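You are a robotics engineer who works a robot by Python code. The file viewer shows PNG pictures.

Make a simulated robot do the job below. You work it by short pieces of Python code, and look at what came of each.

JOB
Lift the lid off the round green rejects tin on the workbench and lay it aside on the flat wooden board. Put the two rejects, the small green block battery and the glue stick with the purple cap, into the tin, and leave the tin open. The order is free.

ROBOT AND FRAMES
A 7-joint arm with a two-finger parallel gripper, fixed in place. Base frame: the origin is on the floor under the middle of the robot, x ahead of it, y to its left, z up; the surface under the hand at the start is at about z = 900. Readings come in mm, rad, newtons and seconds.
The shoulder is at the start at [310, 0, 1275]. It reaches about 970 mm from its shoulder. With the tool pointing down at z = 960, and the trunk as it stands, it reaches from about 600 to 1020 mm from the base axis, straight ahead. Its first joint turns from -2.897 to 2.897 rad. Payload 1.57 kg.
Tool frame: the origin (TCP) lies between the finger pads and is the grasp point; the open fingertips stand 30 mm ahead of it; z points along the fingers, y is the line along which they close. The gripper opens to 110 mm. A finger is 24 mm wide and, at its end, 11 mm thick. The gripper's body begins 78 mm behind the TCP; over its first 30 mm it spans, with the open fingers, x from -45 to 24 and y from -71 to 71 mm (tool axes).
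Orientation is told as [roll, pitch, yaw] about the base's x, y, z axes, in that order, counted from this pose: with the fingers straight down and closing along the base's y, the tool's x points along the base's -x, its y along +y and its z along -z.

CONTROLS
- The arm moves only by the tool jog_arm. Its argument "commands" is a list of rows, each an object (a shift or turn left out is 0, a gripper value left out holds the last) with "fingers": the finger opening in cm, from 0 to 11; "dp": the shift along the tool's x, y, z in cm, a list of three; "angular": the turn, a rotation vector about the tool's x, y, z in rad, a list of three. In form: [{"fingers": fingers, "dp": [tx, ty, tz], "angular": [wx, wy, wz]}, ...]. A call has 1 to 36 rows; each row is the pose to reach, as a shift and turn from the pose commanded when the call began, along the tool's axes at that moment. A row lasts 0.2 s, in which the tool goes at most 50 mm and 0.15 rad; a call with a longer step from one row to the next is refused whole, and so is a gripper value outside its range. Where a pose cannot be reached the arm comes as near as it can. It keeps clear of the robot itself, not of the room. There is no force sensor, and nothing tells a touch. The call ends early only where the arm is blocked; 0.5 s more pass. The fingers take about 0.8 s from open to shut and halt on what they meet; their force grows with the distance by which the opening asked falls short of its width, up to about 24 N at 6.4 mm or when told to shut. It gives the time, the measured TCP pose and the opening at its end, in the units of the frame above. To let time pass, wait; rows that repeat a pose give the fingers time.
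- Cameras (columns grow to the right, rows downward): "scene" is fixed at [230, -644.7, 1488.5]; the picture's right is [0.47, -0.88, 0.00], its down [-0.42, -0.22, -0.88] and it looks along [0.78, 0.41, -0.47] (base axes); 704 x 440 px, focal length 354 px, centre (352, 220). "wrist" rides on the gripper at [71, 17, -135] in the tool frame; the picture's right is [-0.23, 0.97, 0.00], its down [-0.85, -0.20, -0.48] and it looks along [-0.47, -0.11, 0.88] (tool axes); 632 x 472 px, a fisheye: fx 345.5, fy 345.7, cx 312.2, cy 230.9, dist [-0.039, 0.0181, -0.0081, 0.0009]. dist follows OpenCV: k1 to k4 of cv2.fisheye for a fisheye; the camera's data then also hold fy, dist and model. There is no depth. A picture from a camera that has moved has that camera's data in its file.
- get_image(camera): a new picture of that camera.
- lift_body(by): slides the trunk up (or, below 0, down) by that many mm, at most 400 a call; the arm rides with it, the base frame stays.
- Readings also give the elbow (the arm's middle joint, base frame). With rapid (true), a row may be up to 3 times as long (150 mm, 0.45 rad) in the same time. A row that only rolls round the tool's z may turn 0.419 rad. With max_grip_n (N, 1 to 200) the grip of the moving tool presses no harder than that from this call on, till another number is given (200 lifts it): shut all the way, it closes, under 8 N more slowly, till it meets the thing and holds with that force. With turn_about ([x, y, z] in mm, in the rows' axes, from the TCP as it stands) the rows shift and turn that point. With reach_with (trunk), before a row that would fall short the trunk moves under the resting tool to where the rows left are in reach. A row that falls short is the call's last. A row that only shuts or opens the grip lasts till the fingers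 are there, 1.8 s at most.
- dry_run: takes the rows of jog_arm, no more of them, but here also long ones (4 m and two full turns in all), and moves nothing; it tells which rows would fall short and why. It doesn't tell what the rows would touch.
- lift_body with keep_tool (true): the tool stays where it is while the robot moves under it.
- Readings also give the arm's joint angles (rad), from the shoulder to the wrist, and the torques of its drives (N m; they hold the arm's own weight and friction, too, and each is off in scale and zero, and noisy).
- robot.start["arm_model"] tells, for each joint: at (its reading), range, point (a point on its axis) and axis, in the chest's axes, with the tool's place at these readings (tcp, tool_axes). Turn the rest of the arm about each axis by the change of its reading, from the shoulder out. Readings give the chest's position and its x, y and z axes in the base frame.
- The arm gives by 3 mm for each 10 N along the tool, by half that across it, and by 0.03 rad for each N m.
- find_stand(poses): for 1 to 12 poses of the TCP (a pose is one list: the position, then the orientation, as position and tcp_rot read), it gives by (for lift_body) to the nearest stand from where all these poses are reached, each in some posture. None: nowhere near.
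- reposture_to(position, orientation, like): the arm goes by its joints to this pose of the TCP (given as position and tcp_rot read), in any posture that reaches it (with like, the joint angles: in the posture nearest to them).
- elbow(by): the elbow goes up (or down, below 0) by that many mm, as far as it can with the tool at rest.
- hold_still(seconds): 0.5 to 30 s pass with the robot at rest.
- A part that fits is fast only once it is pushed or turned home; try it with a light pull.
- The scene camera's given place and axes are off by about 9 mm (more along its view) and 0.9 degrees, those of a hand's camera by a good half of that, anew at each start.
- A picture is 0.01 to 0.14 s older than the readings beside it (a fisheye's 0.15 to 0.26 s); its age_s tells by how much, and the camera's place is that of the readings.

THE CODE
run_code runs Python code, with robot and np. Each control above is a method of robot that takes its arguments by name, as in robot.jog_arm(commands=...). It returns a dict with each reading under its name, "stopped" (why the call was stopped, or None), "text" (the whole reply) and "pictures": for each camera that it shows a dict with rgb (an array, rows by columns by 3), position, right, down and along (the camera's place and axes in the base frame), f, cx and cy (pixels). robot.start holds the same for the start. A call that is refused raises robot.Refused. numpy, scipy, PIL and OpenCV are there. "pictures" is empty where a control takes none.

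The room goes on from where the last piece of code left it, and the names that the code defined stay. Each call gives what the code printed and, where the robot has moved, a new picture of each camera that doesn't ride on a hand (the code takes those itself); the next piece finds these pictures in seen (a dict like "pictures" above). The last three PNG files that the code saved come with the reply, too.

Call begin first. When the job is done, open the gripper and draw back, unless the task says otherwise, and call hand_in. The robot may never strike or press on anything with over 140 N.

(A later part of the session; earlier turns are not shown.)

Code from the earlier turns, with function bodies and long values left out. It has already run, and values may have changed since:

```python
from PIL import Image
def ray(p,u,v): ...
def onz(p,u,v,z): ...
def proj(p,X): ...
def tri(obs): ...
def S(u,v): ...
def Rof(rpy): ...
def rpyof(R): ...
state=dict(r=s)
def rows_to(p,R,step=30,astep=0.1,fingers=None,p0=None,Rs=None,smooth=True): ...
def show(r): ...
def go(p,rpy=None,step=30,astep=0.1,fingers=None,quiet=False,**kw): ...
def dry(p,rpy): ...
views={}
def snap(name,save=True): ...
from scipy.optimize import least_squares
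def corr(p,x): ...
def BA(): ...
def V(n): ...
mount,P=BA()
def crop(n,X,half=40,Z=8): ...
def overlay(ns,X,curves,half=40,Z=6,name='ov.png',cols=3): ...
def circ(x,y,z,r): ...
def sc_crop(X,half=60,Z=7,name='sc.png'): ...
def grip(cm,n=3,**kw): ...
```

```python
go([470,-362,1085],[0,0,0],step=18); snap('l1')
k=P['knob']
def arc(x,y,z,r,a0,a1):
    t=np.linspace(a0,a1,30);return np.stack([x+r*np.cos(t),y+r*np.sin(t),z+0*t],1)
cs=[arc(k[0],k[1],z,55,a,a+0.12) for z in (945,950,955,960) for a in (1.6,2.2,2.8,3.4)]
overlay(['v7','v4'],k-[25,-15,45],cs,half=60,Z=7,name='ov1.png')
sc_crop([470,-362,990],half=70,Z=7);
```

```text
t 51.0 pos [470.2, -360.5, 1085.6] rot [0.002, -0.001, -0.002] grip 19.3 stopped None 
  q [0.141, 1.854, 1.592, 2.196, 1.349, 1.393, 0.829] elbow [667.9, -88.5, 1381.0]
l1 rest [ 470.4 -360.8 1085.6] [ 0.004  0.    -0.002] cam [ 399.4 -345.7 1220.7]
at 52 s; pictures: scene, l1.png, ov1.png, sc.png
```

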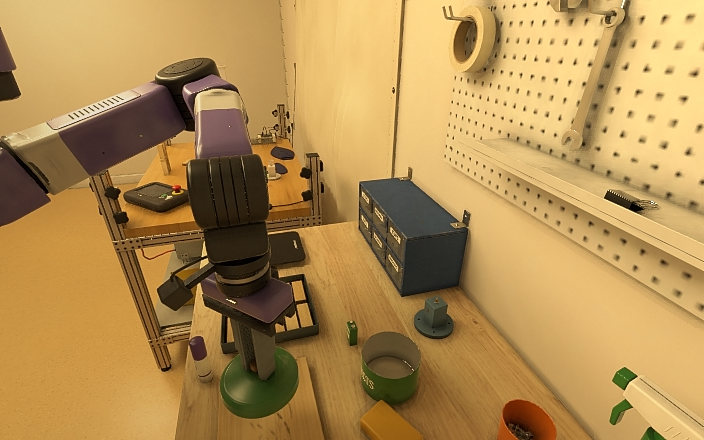

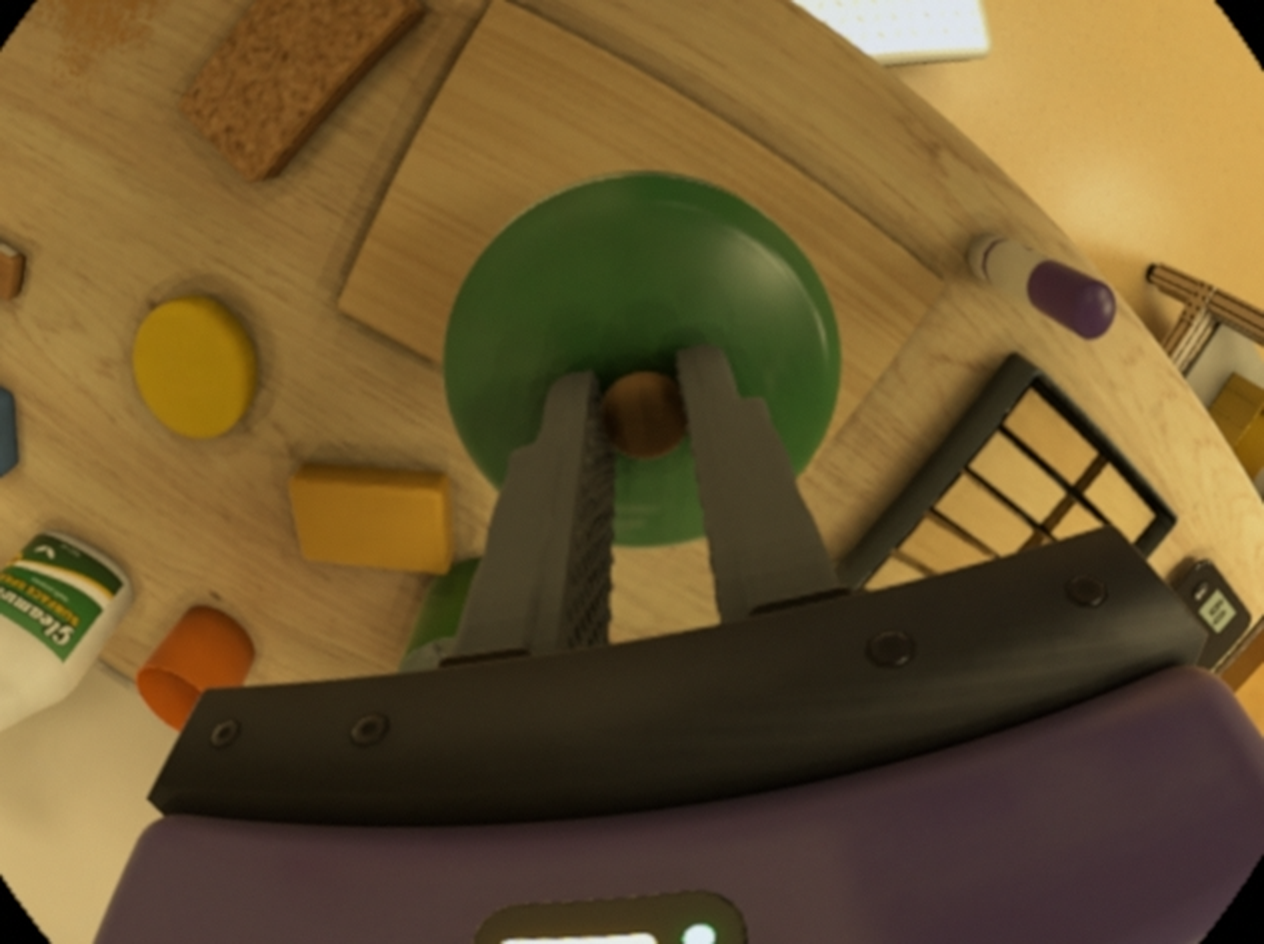

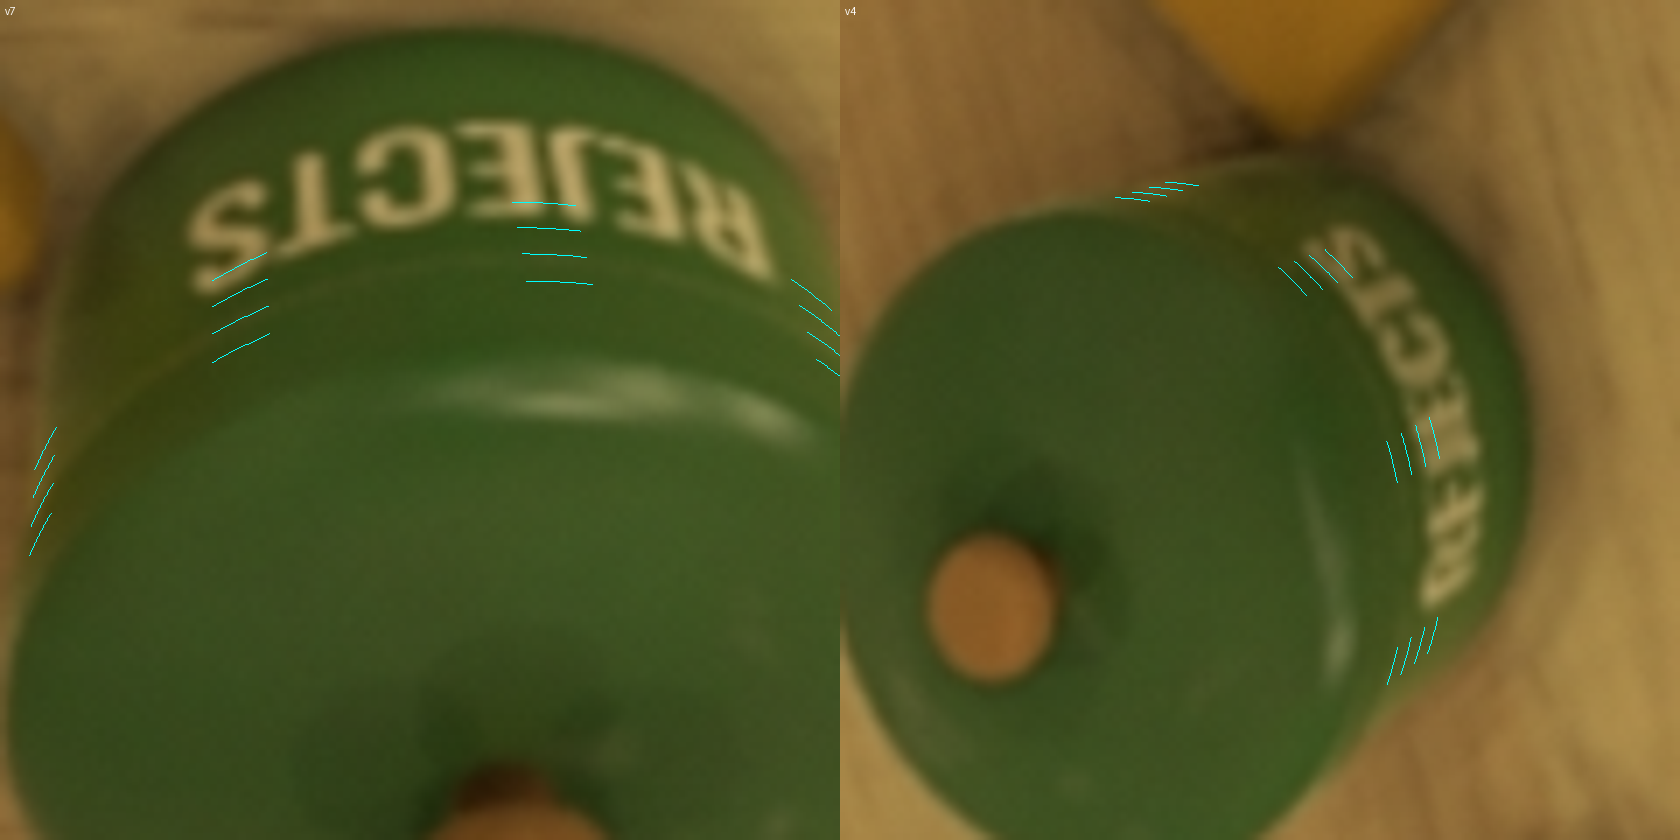

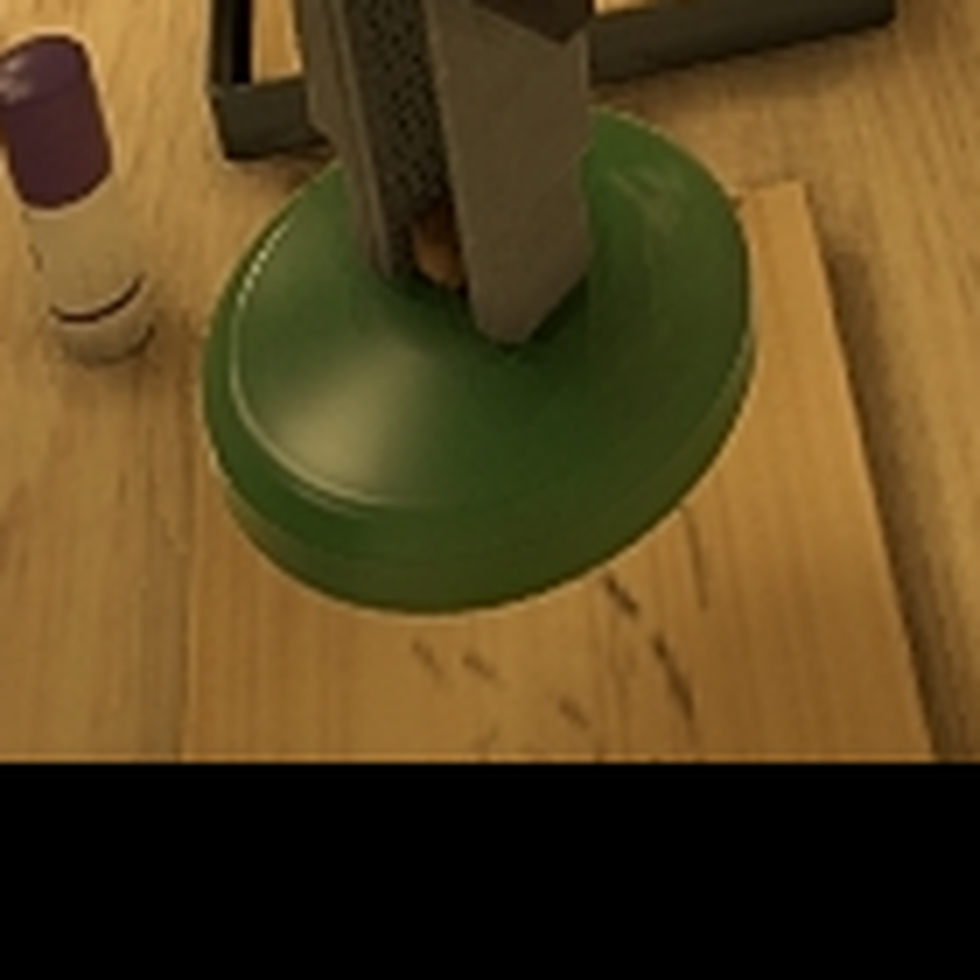

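```python
go([471,-361,995],[0,0,0],step=14)
def steps(x,y,zs,rpy):
    for z in zs:
        r=go([x,y,z],rpy,step=3,quiet=True); r=robot.hold_still(seconds=0.5)
        print(z,r['position'],r['joint torques'],r['grip_width'])
steps(471,-361,[986,982,980,978,976.5],[0,0,0])
snap('l2');sc_crop([480,-345,960],half=60,Z=7);
```

```text
t 53.6 pos [470.5, -360.6, 996.9] rot [0.0, 0.0, 0.0] grip 19.3 stopped None 
  q [0.176, 1.731, 1.782, 2.203, 1.566, 1.306, 0.78] elbow [677.1, -104.4, 1332.2]
986 [470.5, -359.5, 987.6] [0.03, 15.82, -9.85, 0.94, -0.15, -0.01, 0.13] 19.3
982 [471.2, -362.4, 984.7] [0.29, 15.9, -9.56, 1.14, -0.21, 0.04, 0.08] 19.3
980 [470.2, -359.8, 982.6] [0.31, 15.6, -9.7, 1.2, -0.16, 0.06, 0.21] 19.3
978 [471.7, -359.4, 981.5] [0.03, 15.58, -9.62, 1.03, -0.2, 0.05, 0.19] 19.3
976.5 [469.6, -359.1, 979.1] [0.22, 15.35, -9.12, 2.18, -0.31, -0.04, 0.11] 19.3
l2 rest [ 469.6 -359.1  979.1] [ 0.002  0.    -0.002] cam [ 398.6 -344.5 1114.9]
at 60 s; pictures: scene, l2.png, sc.png
```

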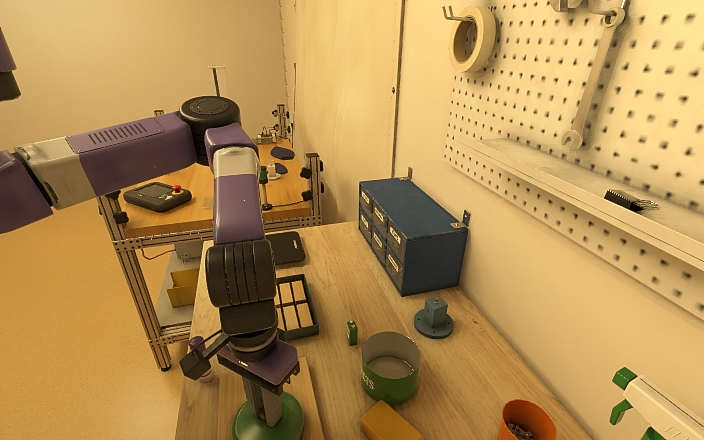

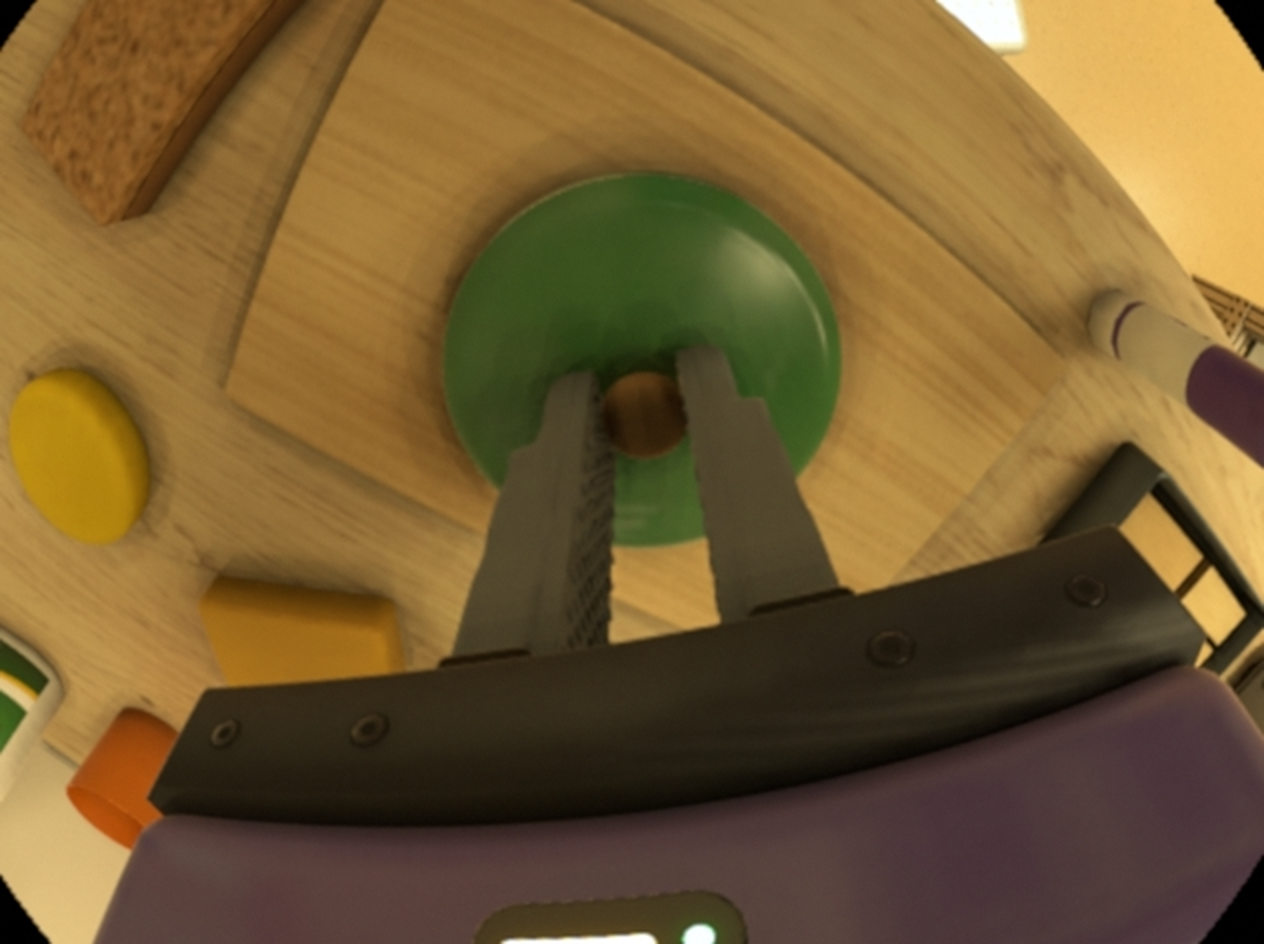

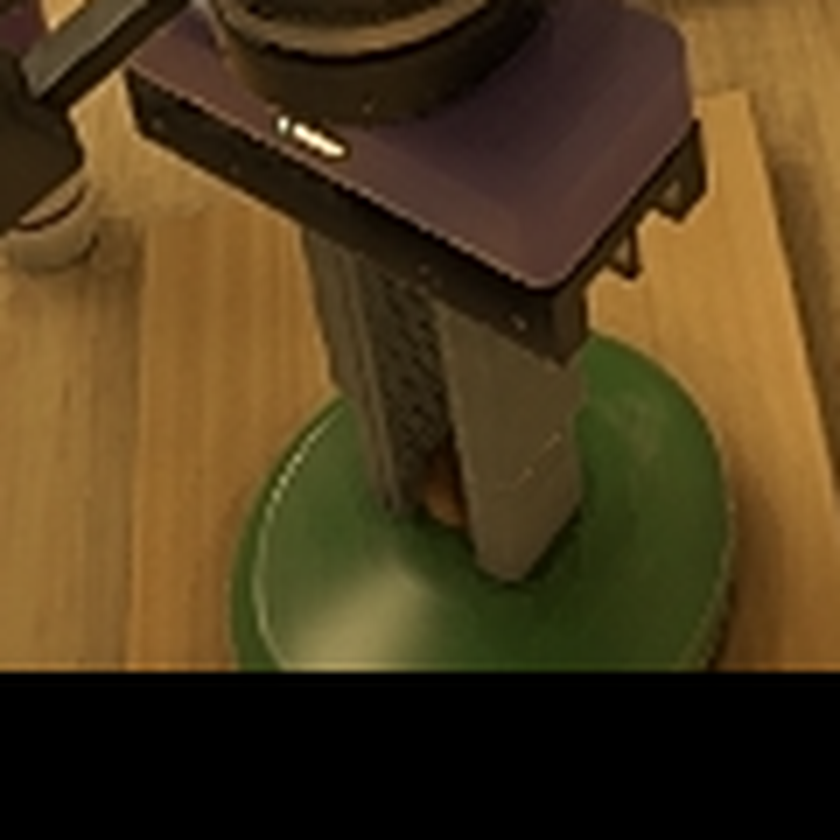

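```python
steps(471,-361,[975,973.5],[0,0,0])
```

```text
975 [469.6, -359.1, 979.0] [0.17, 15.06, -7.71, 1.67, -0.4, 0.21, 0.13] 19.3
973.5 [469.6, -359.1, 978.9] [-0.06, 14.21, -5.82, 1.86, -0.29, 0.06, 0.08] 19.3
at 62 s; pictures: scene
```

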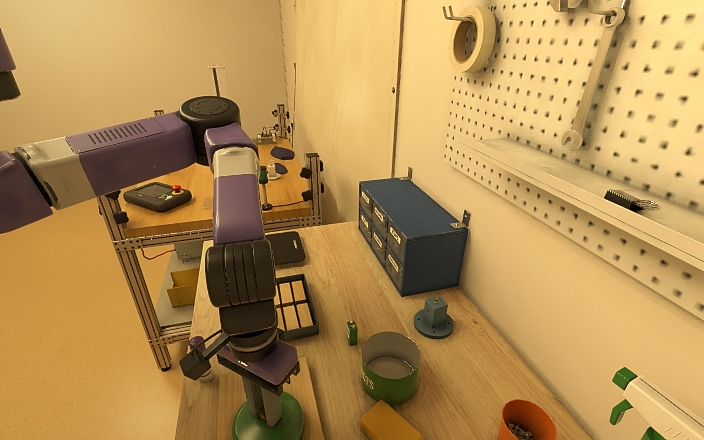

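```python
steps(471,-361,[976.5],[0,0,0])
grip(3.0);grip(5.0)
go([471,-361,1010],[0,0,0],step=10)
go([490,-350,1110],[0,0,0],step=25); snap('l3')
```

```text
976.5 [469.6, -359.1, 978.9] [-0.43, 14.66, -7.89, 1.71, -0.31, 0.16, 0.13] 19.3
t 64.3 pos [469.5, -359.8, 978.1] rot [0.0, 0.0, -0.002] grip 30.7 stopped None 
  q [0.183, 1.702, 1.822, 2.199, 1.613, 1.288, 0.77] elbow [676.3, -106.8, 1314.2]
t 65.3 pos [470.2, -359.2, 977.3] rot [0.0, 0.002, 0.0] grip 50.3 stopped None 
  q [0.185, 1.702, 1.822, 2.196, 1.611, 1.29, 0.773] elbow [676.3, -106.8, 1314.2]
t 66.8 pos [470.9, -359.9, 1010.6] rot [0.0, 0.0, -0.002] grip 50.3 stopped None 
  q [0.171, 1.751, 1.752, 2.208, 1.534, 1.318, 0.785] elbow [675.8, -100.3, 1338.4]
t 68.7 pos [490.0, -347.7, 1111.5] rot [0.0, 0.002, 0.0] grip 50.3 stopped None 
  q [0.066, 1.883, 1.531, 2.19, 1.293, 1.421, 0.899] elbow [668.6, -64.3, 1392.5]
l3 rest [ 490.  -347.8 1111.2] [0.    0.002 0.   ] cam [ 417.  -332.7 1247.6]
at 69 s; pictures: scene, l3.png
```

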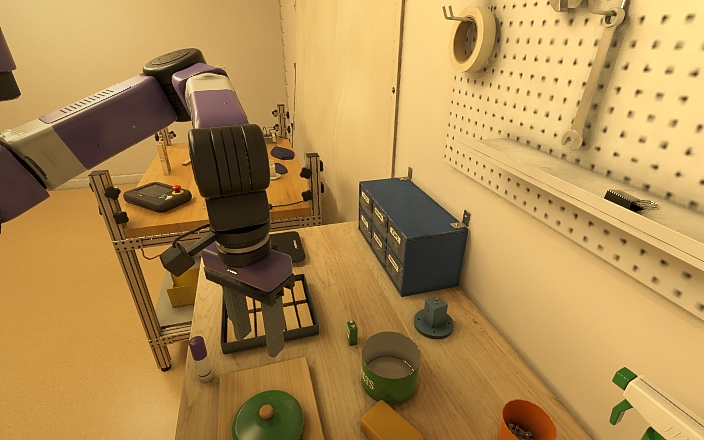

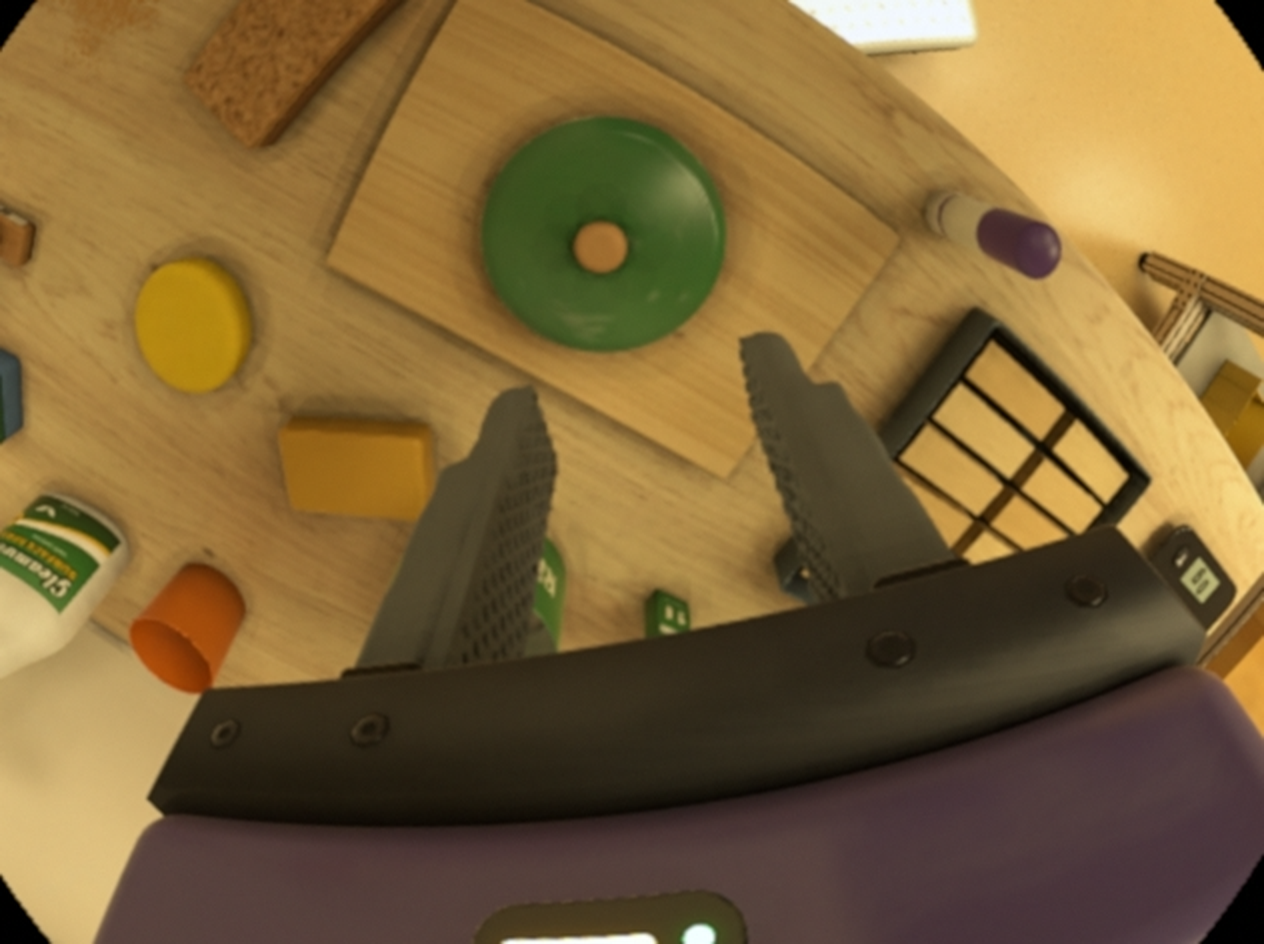

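```python
p=V('k3');R=Rof(p['rot'])
for uv in [(680,353),(722,350),(742,398),(766,402),(797,478),(838,590),(720,610)]:
    o,d=ray(p,uv[0]/2,uv[1]/2);o=R.T@(o-p['tcp']);d=R.T@d
    print(uv,(o+d*(12-o[0])/d[0]).round(1))
for n,a,b in [('k2',(960,417),(982,436)),('k3',(964,414),(985,433)),('k1',(906,362),(927,380)),('v7',(838,164),(864,166))]:
    A=onz(V(n),a[0]/2,a[1]/2,948);B=onz(V(n),b[0]/2,b[1]/2,948);print(n,((A+B)/2).round(1),np.arctan2(*(B-A)[[1,0]]),np.linalg.norm(B-A))
go([690,-400,1060],[0,0,0.78],step=30); snap('b1')
```

```text
(680, 353) [12.  11.2 27.1]
(722, 350) [12.  21.  23.1]
(742, 398) [12.  21.5 -5.7]
(766, 402) [12.  25.6 -9.8]
(797, 478) [ 12.   25.4 -38.8]
(838, 590) [ 12.   25.1 -66.1]
(720, 610) [ 12.   10.4 -65.2]
k2 [ 707.1 -381.4  948. ] 0.7584294799788388 12.930804770652149
k3 [ 707.  -381.7  948. ] 0.7427142915625364 12.66043724320784
k1 [ 707.2 -382.1  948. ] 0.7413410954623514 13.625341604804087
v7 [ 705.3 -381.8  948. ] 0.7993374513343501 12.175576314089376
t 71.7 pos [689.8, -401.1, 1062.6] rot [0.007, 0.0, 0.779] grip 50.3 stopped None 
  q [0.07, 1.787, 1.724, 1.618, 1.353, 1.412, 0.709] elbow [680.7, -64.2, 1352.1]
b1 rest [ 689.7 -401.2 1062.7] [0.006 0.001 0.778] cam [ 626.2 -440.9 1197.7]
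at 72 s; pictures: scene, b1.png
```

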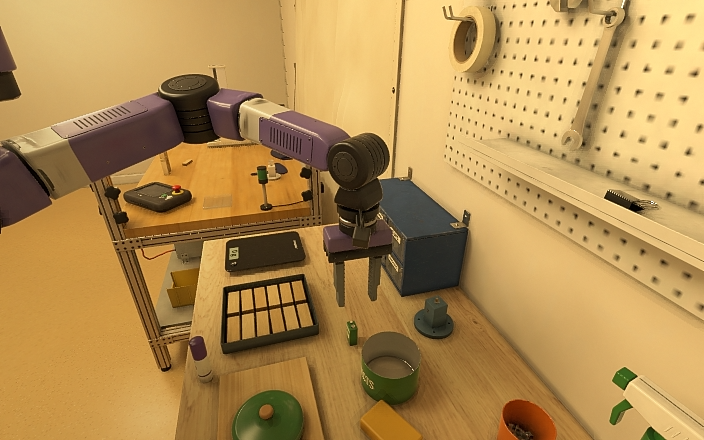

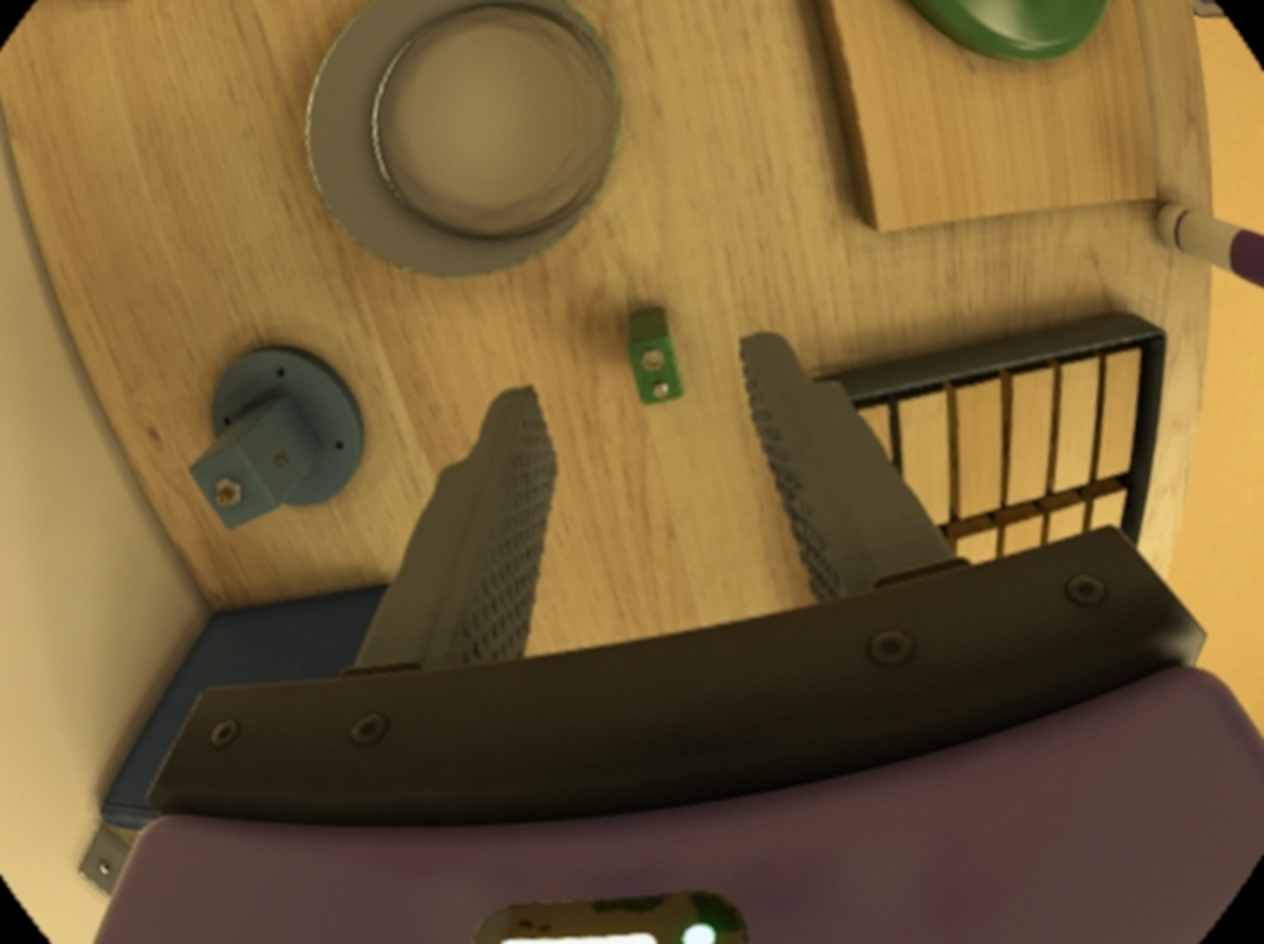

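```python
def rect(x,y,z,a,L,W):
    u=np.array([np.cos(a),np.sin(a),0]);v=np.array([-np.sin(a),np.cos(a),0]);c=np.array([x,y,z])
    return np.array([c+u*L/2*i+v*W/2*j for i,j in[(1,1),(1,-1),(-1,-1),(-1,1),(1,1)]])
p=V('b1')
pts=np.array([onz(p,u/2,v/2,971) for u,v in[(308,130),(322,65),(360,15),(330,213),(385,263),(455,277),(530,260),(590,207),(620,115),(605,45)]])
def fitc(pts):
    s_=least_squares(lambda c:np.hypot(pts[:,0]-c[0],pts[:,1]-c[1])-c[2],[*pts[:,:2].mean(0),50]);return s_.x.round(1),s_.fun.round(1)
print('rim',fitc(pts))
pts=np.array([onz(p,u/2,v/2,904) for u,v in[(374,120),(392,60),(440,15),(500,3),(390,190),(440,230),(490,240),(550,222)]])
print('floor',fitc(pts))
go([707.1,-381.7,1010],[0,0,0.755],step=18,fingers=4.5); snap('b2')
overlay(['b1','b2','v7','k2','v6','v3'],[707,-382,930],[rect(707.1,-381.7,945,0.755,26.5,17),rect(707.1,-381.7,901,0.755,26.5,17)],half=36,Z=7,name='ov1.png')
```

```text
rim (array([ 655.9, -489. ,   52.2]), array([-0.3,  0.1, -0.4,  0.4,  0.6, -0.4, -0. , -0.3, -0.2,  0.7]))
floor (array([ 656.3, -491. ,   51.6]), array([-1. , -0.1,  0.8, -0.2,  0.5,  0.2,  0.3, -0.5]))
t 73.8 pos [706.1, -381.8, 1012.5] rot [-0.001, -0.001, 0.755] grip 44.6 stopped None 
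  q [0.031, 1.724, 1.785, 1.634, 1.429, 1.351, 0.752] elbow [686.6, -50.1, 1328.1]
b2 rest [ 705.6 -381.6 1012.1] [-0.001 -0.001  0.755] cam [ 641.3 -420.2 1149.2]
at 74 s; pictures: scene, b2.png, ov1.png
```

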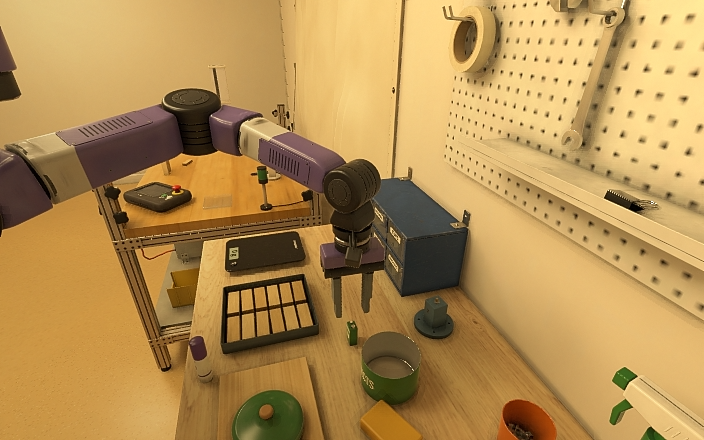

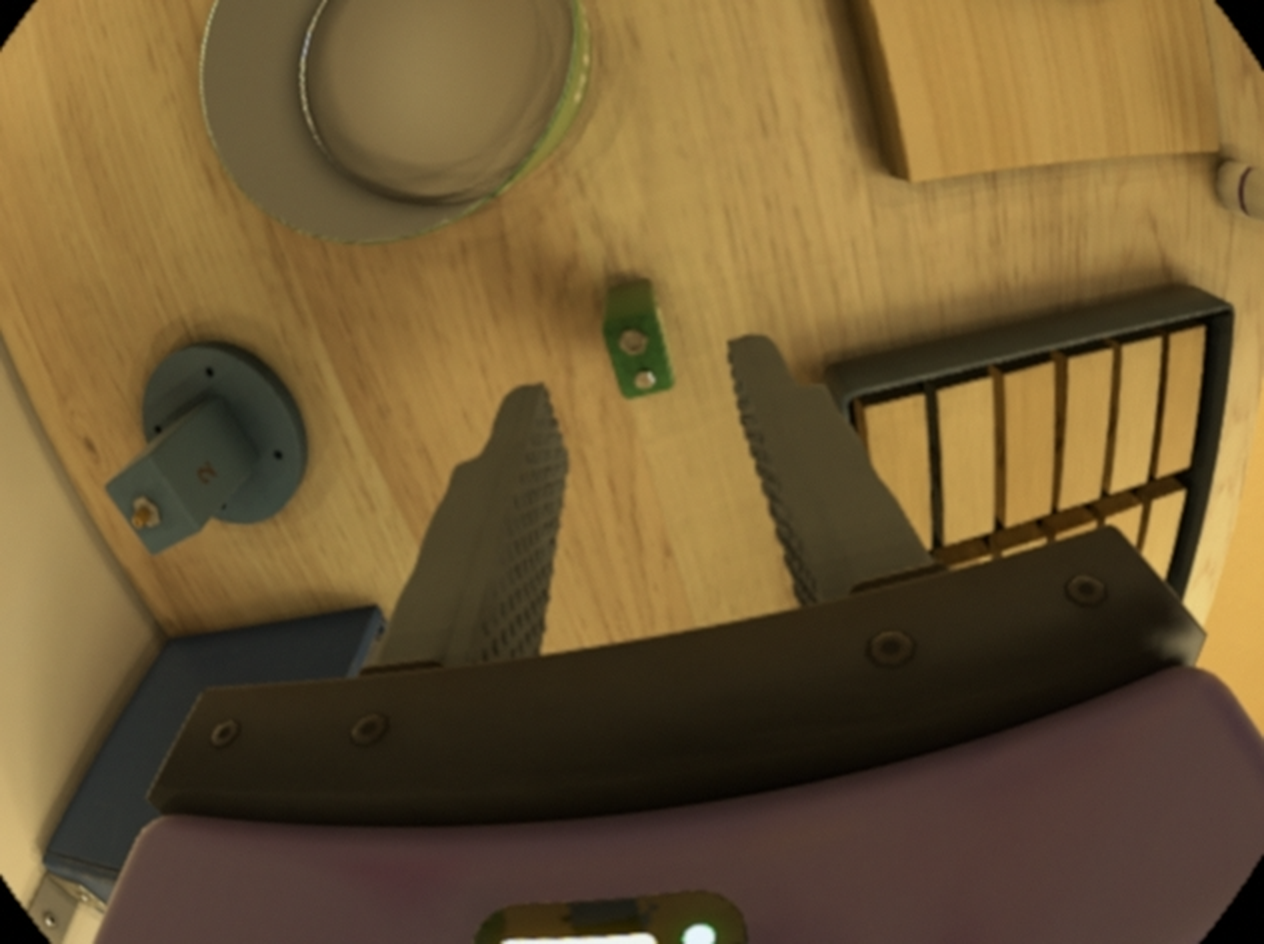

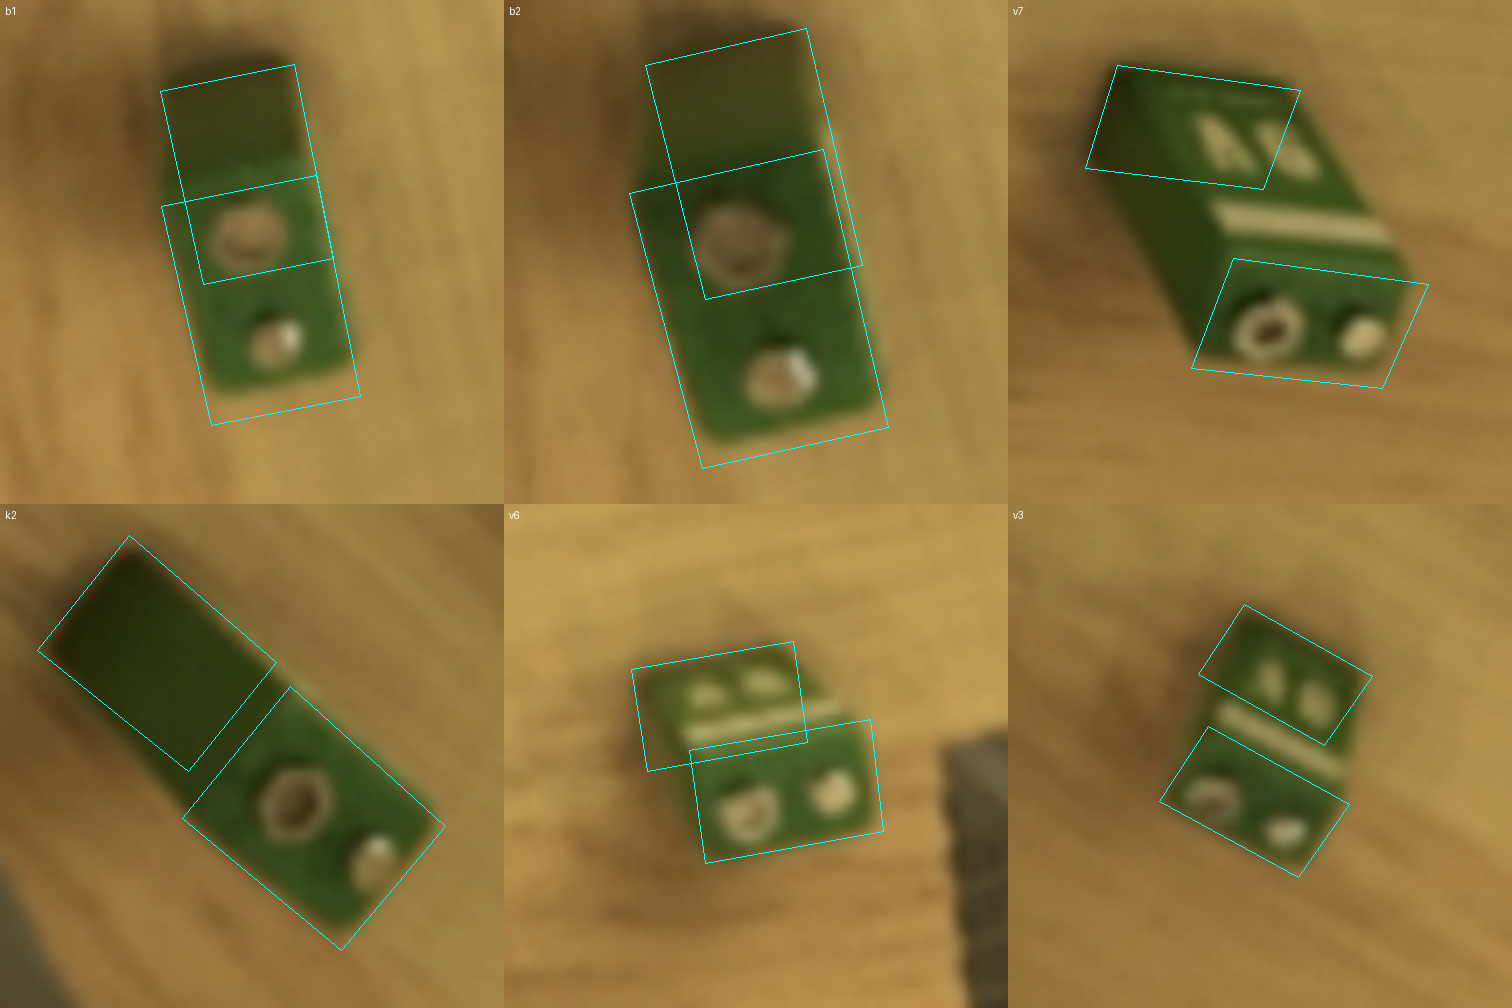

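```python
go([707,-382.2,949],[0,0,0.755],step=10); snap('b3')
p=views['b3'];print('tool-frame battery',Rof(p['rot']).T@(np.array([706.6,-382.2,944])-p['tcp']))
sc_crop([707,-382,950],half=50,Z=8);
```

```text
t 76.3 pos [706.8, -382.6, 951.0] rot [-0.001, -0.002, 0.758] grip 44.6 stopped None 
  q [0.049, 1.635, 1.861, 1.606, 1.515, 1.279, 0.749] elbow [688.1, -56.0, 1289.5]
b3 rest [ 706.6 -382.7  951. ] [0.001 0.    0.755] cam [ 644.7 -419.5 1086.2]
tool-frame battery [-0.34264433  0.35713559  7.00036064]
at 77 s; pictures: scene, b3.png, sc.png
```

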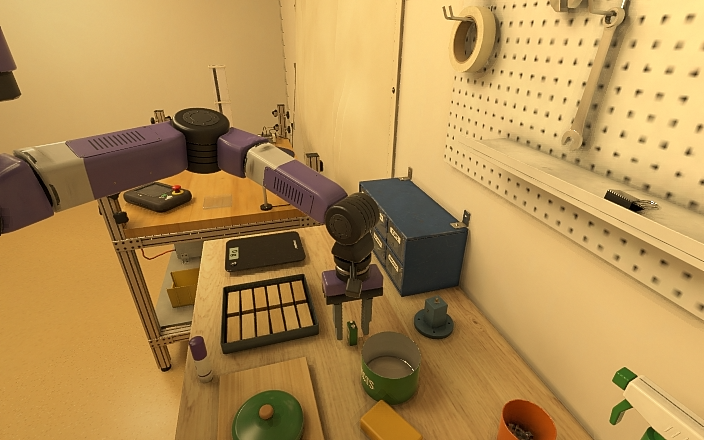

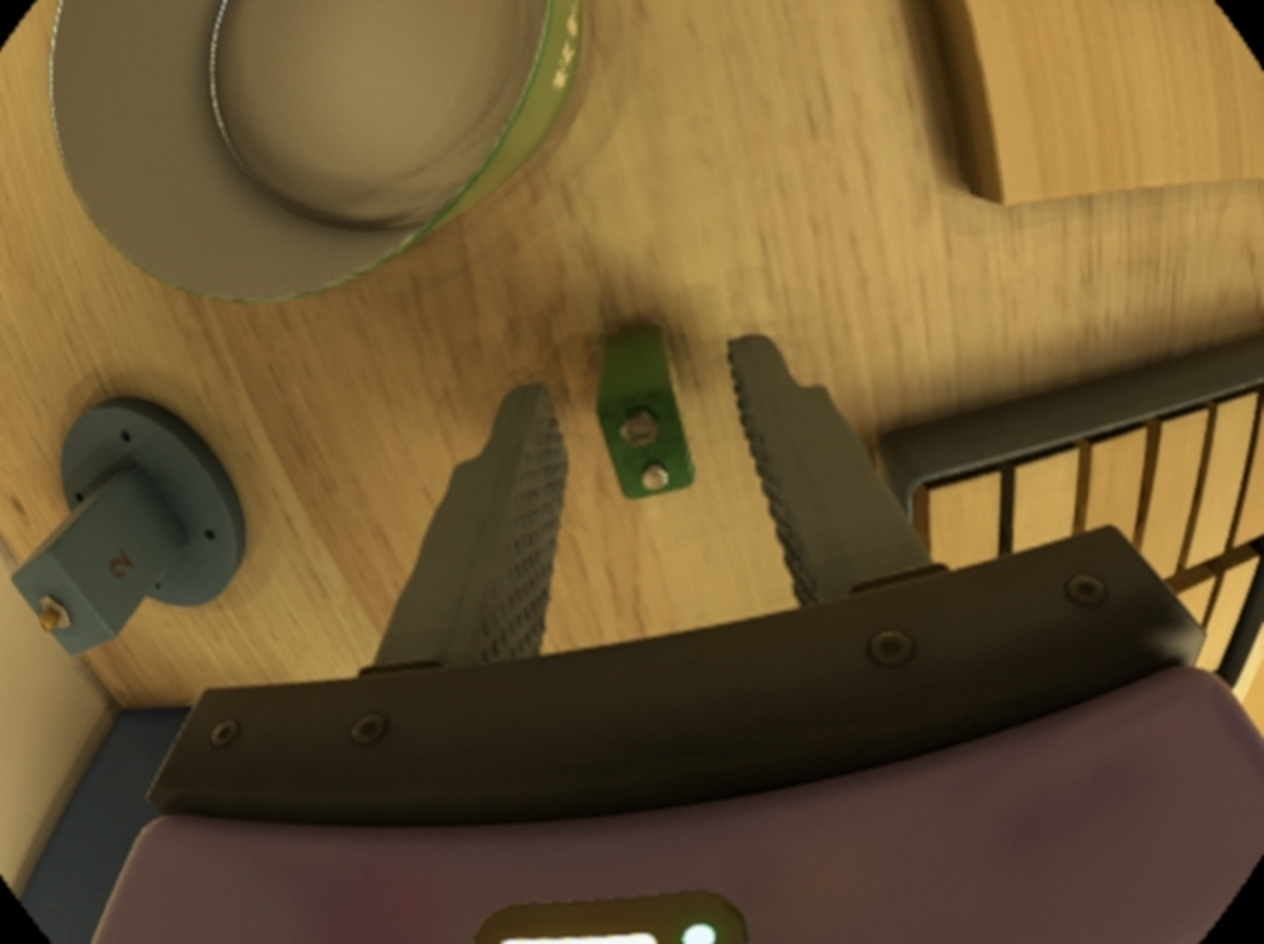

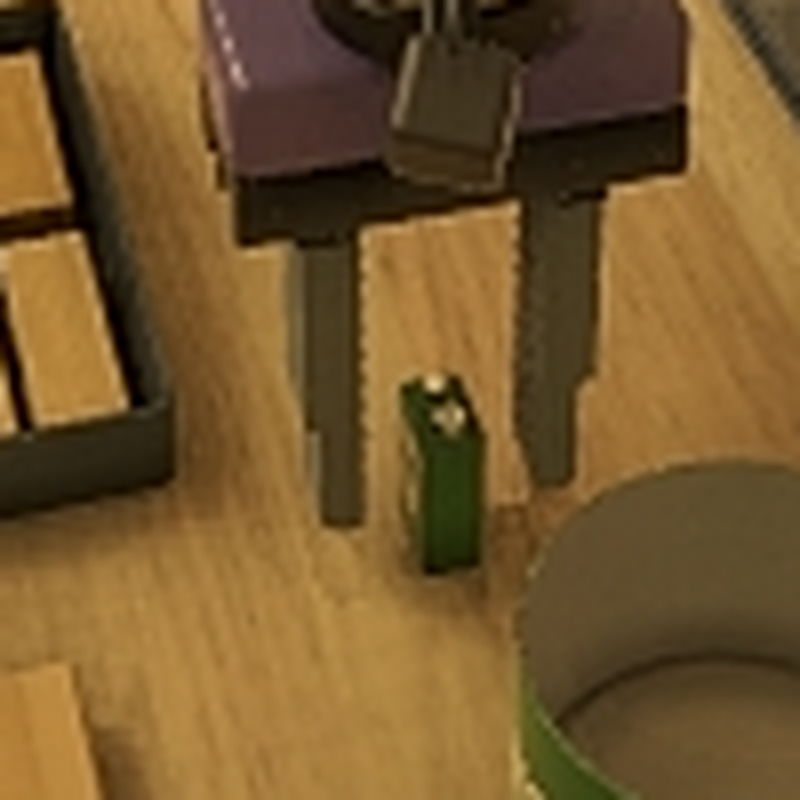

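```python
grip(2.4);grip(0,max_grip_n=15)
zb=state['r']['position'][2]
go([707,-382.2,975],[0,0,0.755],step=8)
go([707,-382.2,1050],[0,0,0.755],step=20); snap('b4')
go([672,-474.3,1050],[0,0,0.755],step=20); snap('b5')
T=np.array([656.8,-488.7])
overlay(['b5'],[657,-488,950],[circ(*T,971,52.3),circ(*T,903,51.5),rect(672,-474.3,903,0.755,26.5,17)],half=130,Z=4,name='ov1.png')
```

```text
t 78.2 pos [706.8, -382.4, 950.8] rot [0.002, 0.002, 0.755] grip 23.3 stopped None 
  q [0.049, 1.635, 1.861, 1.604, 1.513, 1.281, 0.75] elbow [690.4, -53.4, 1292.5]
t 79.4 pos [706.5, -383.0, 950.6] rot [0.004, -0.001, 0.756] grip 16.8 stopped None 
  q [0.051, 1.634, 1.861, 1.6, 1.511, 1.283, 0.752] elbow [689.3, -53.8, 1288.2]
t 81.0 pos [706.8, -380.6, 976.6] rot [0.004, -0.001, 0.756] grip 16.8 stopped None 
  q [0.042, 1.672, 1.829, 1.616, 1.475, 1.312, 0.754] elbow [689.8, -54.3, 1303.5]
t 82.6 pos [706.5, -382.7, 1052.0] rot [0.004, -0.001, 0.756] grip 16.8 stopped None 
  q [0.024, 1.773, 1.735, 1.623, 1.372, 1.401, 0.773] elbow [685.4, -47.1, 1345.8]
b4 rest [ 706.5 -382.7 1051.8] [ 0.004 -0.001  0.756] cam [ 644.9 -419.7 1187.5]
t 84.8 pos [671.6, -474.5, 1051.8] rot [-0.001, 0.002, 0.756] grip 16.8 stopped None 
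  q [0.267, 1.747, 1.745, 1.422, 1.368, 1.426, 0.726] elbow [660.7, -134.1, 1336.0]
b5 rest [ 671.4 -474.3 1052. ] [-0.001  0.002  0.756] cam [ 608.5 -512.1 1186.6]
at 85 s; pictures: scene, b4.png, b5.png, ov1.png
```

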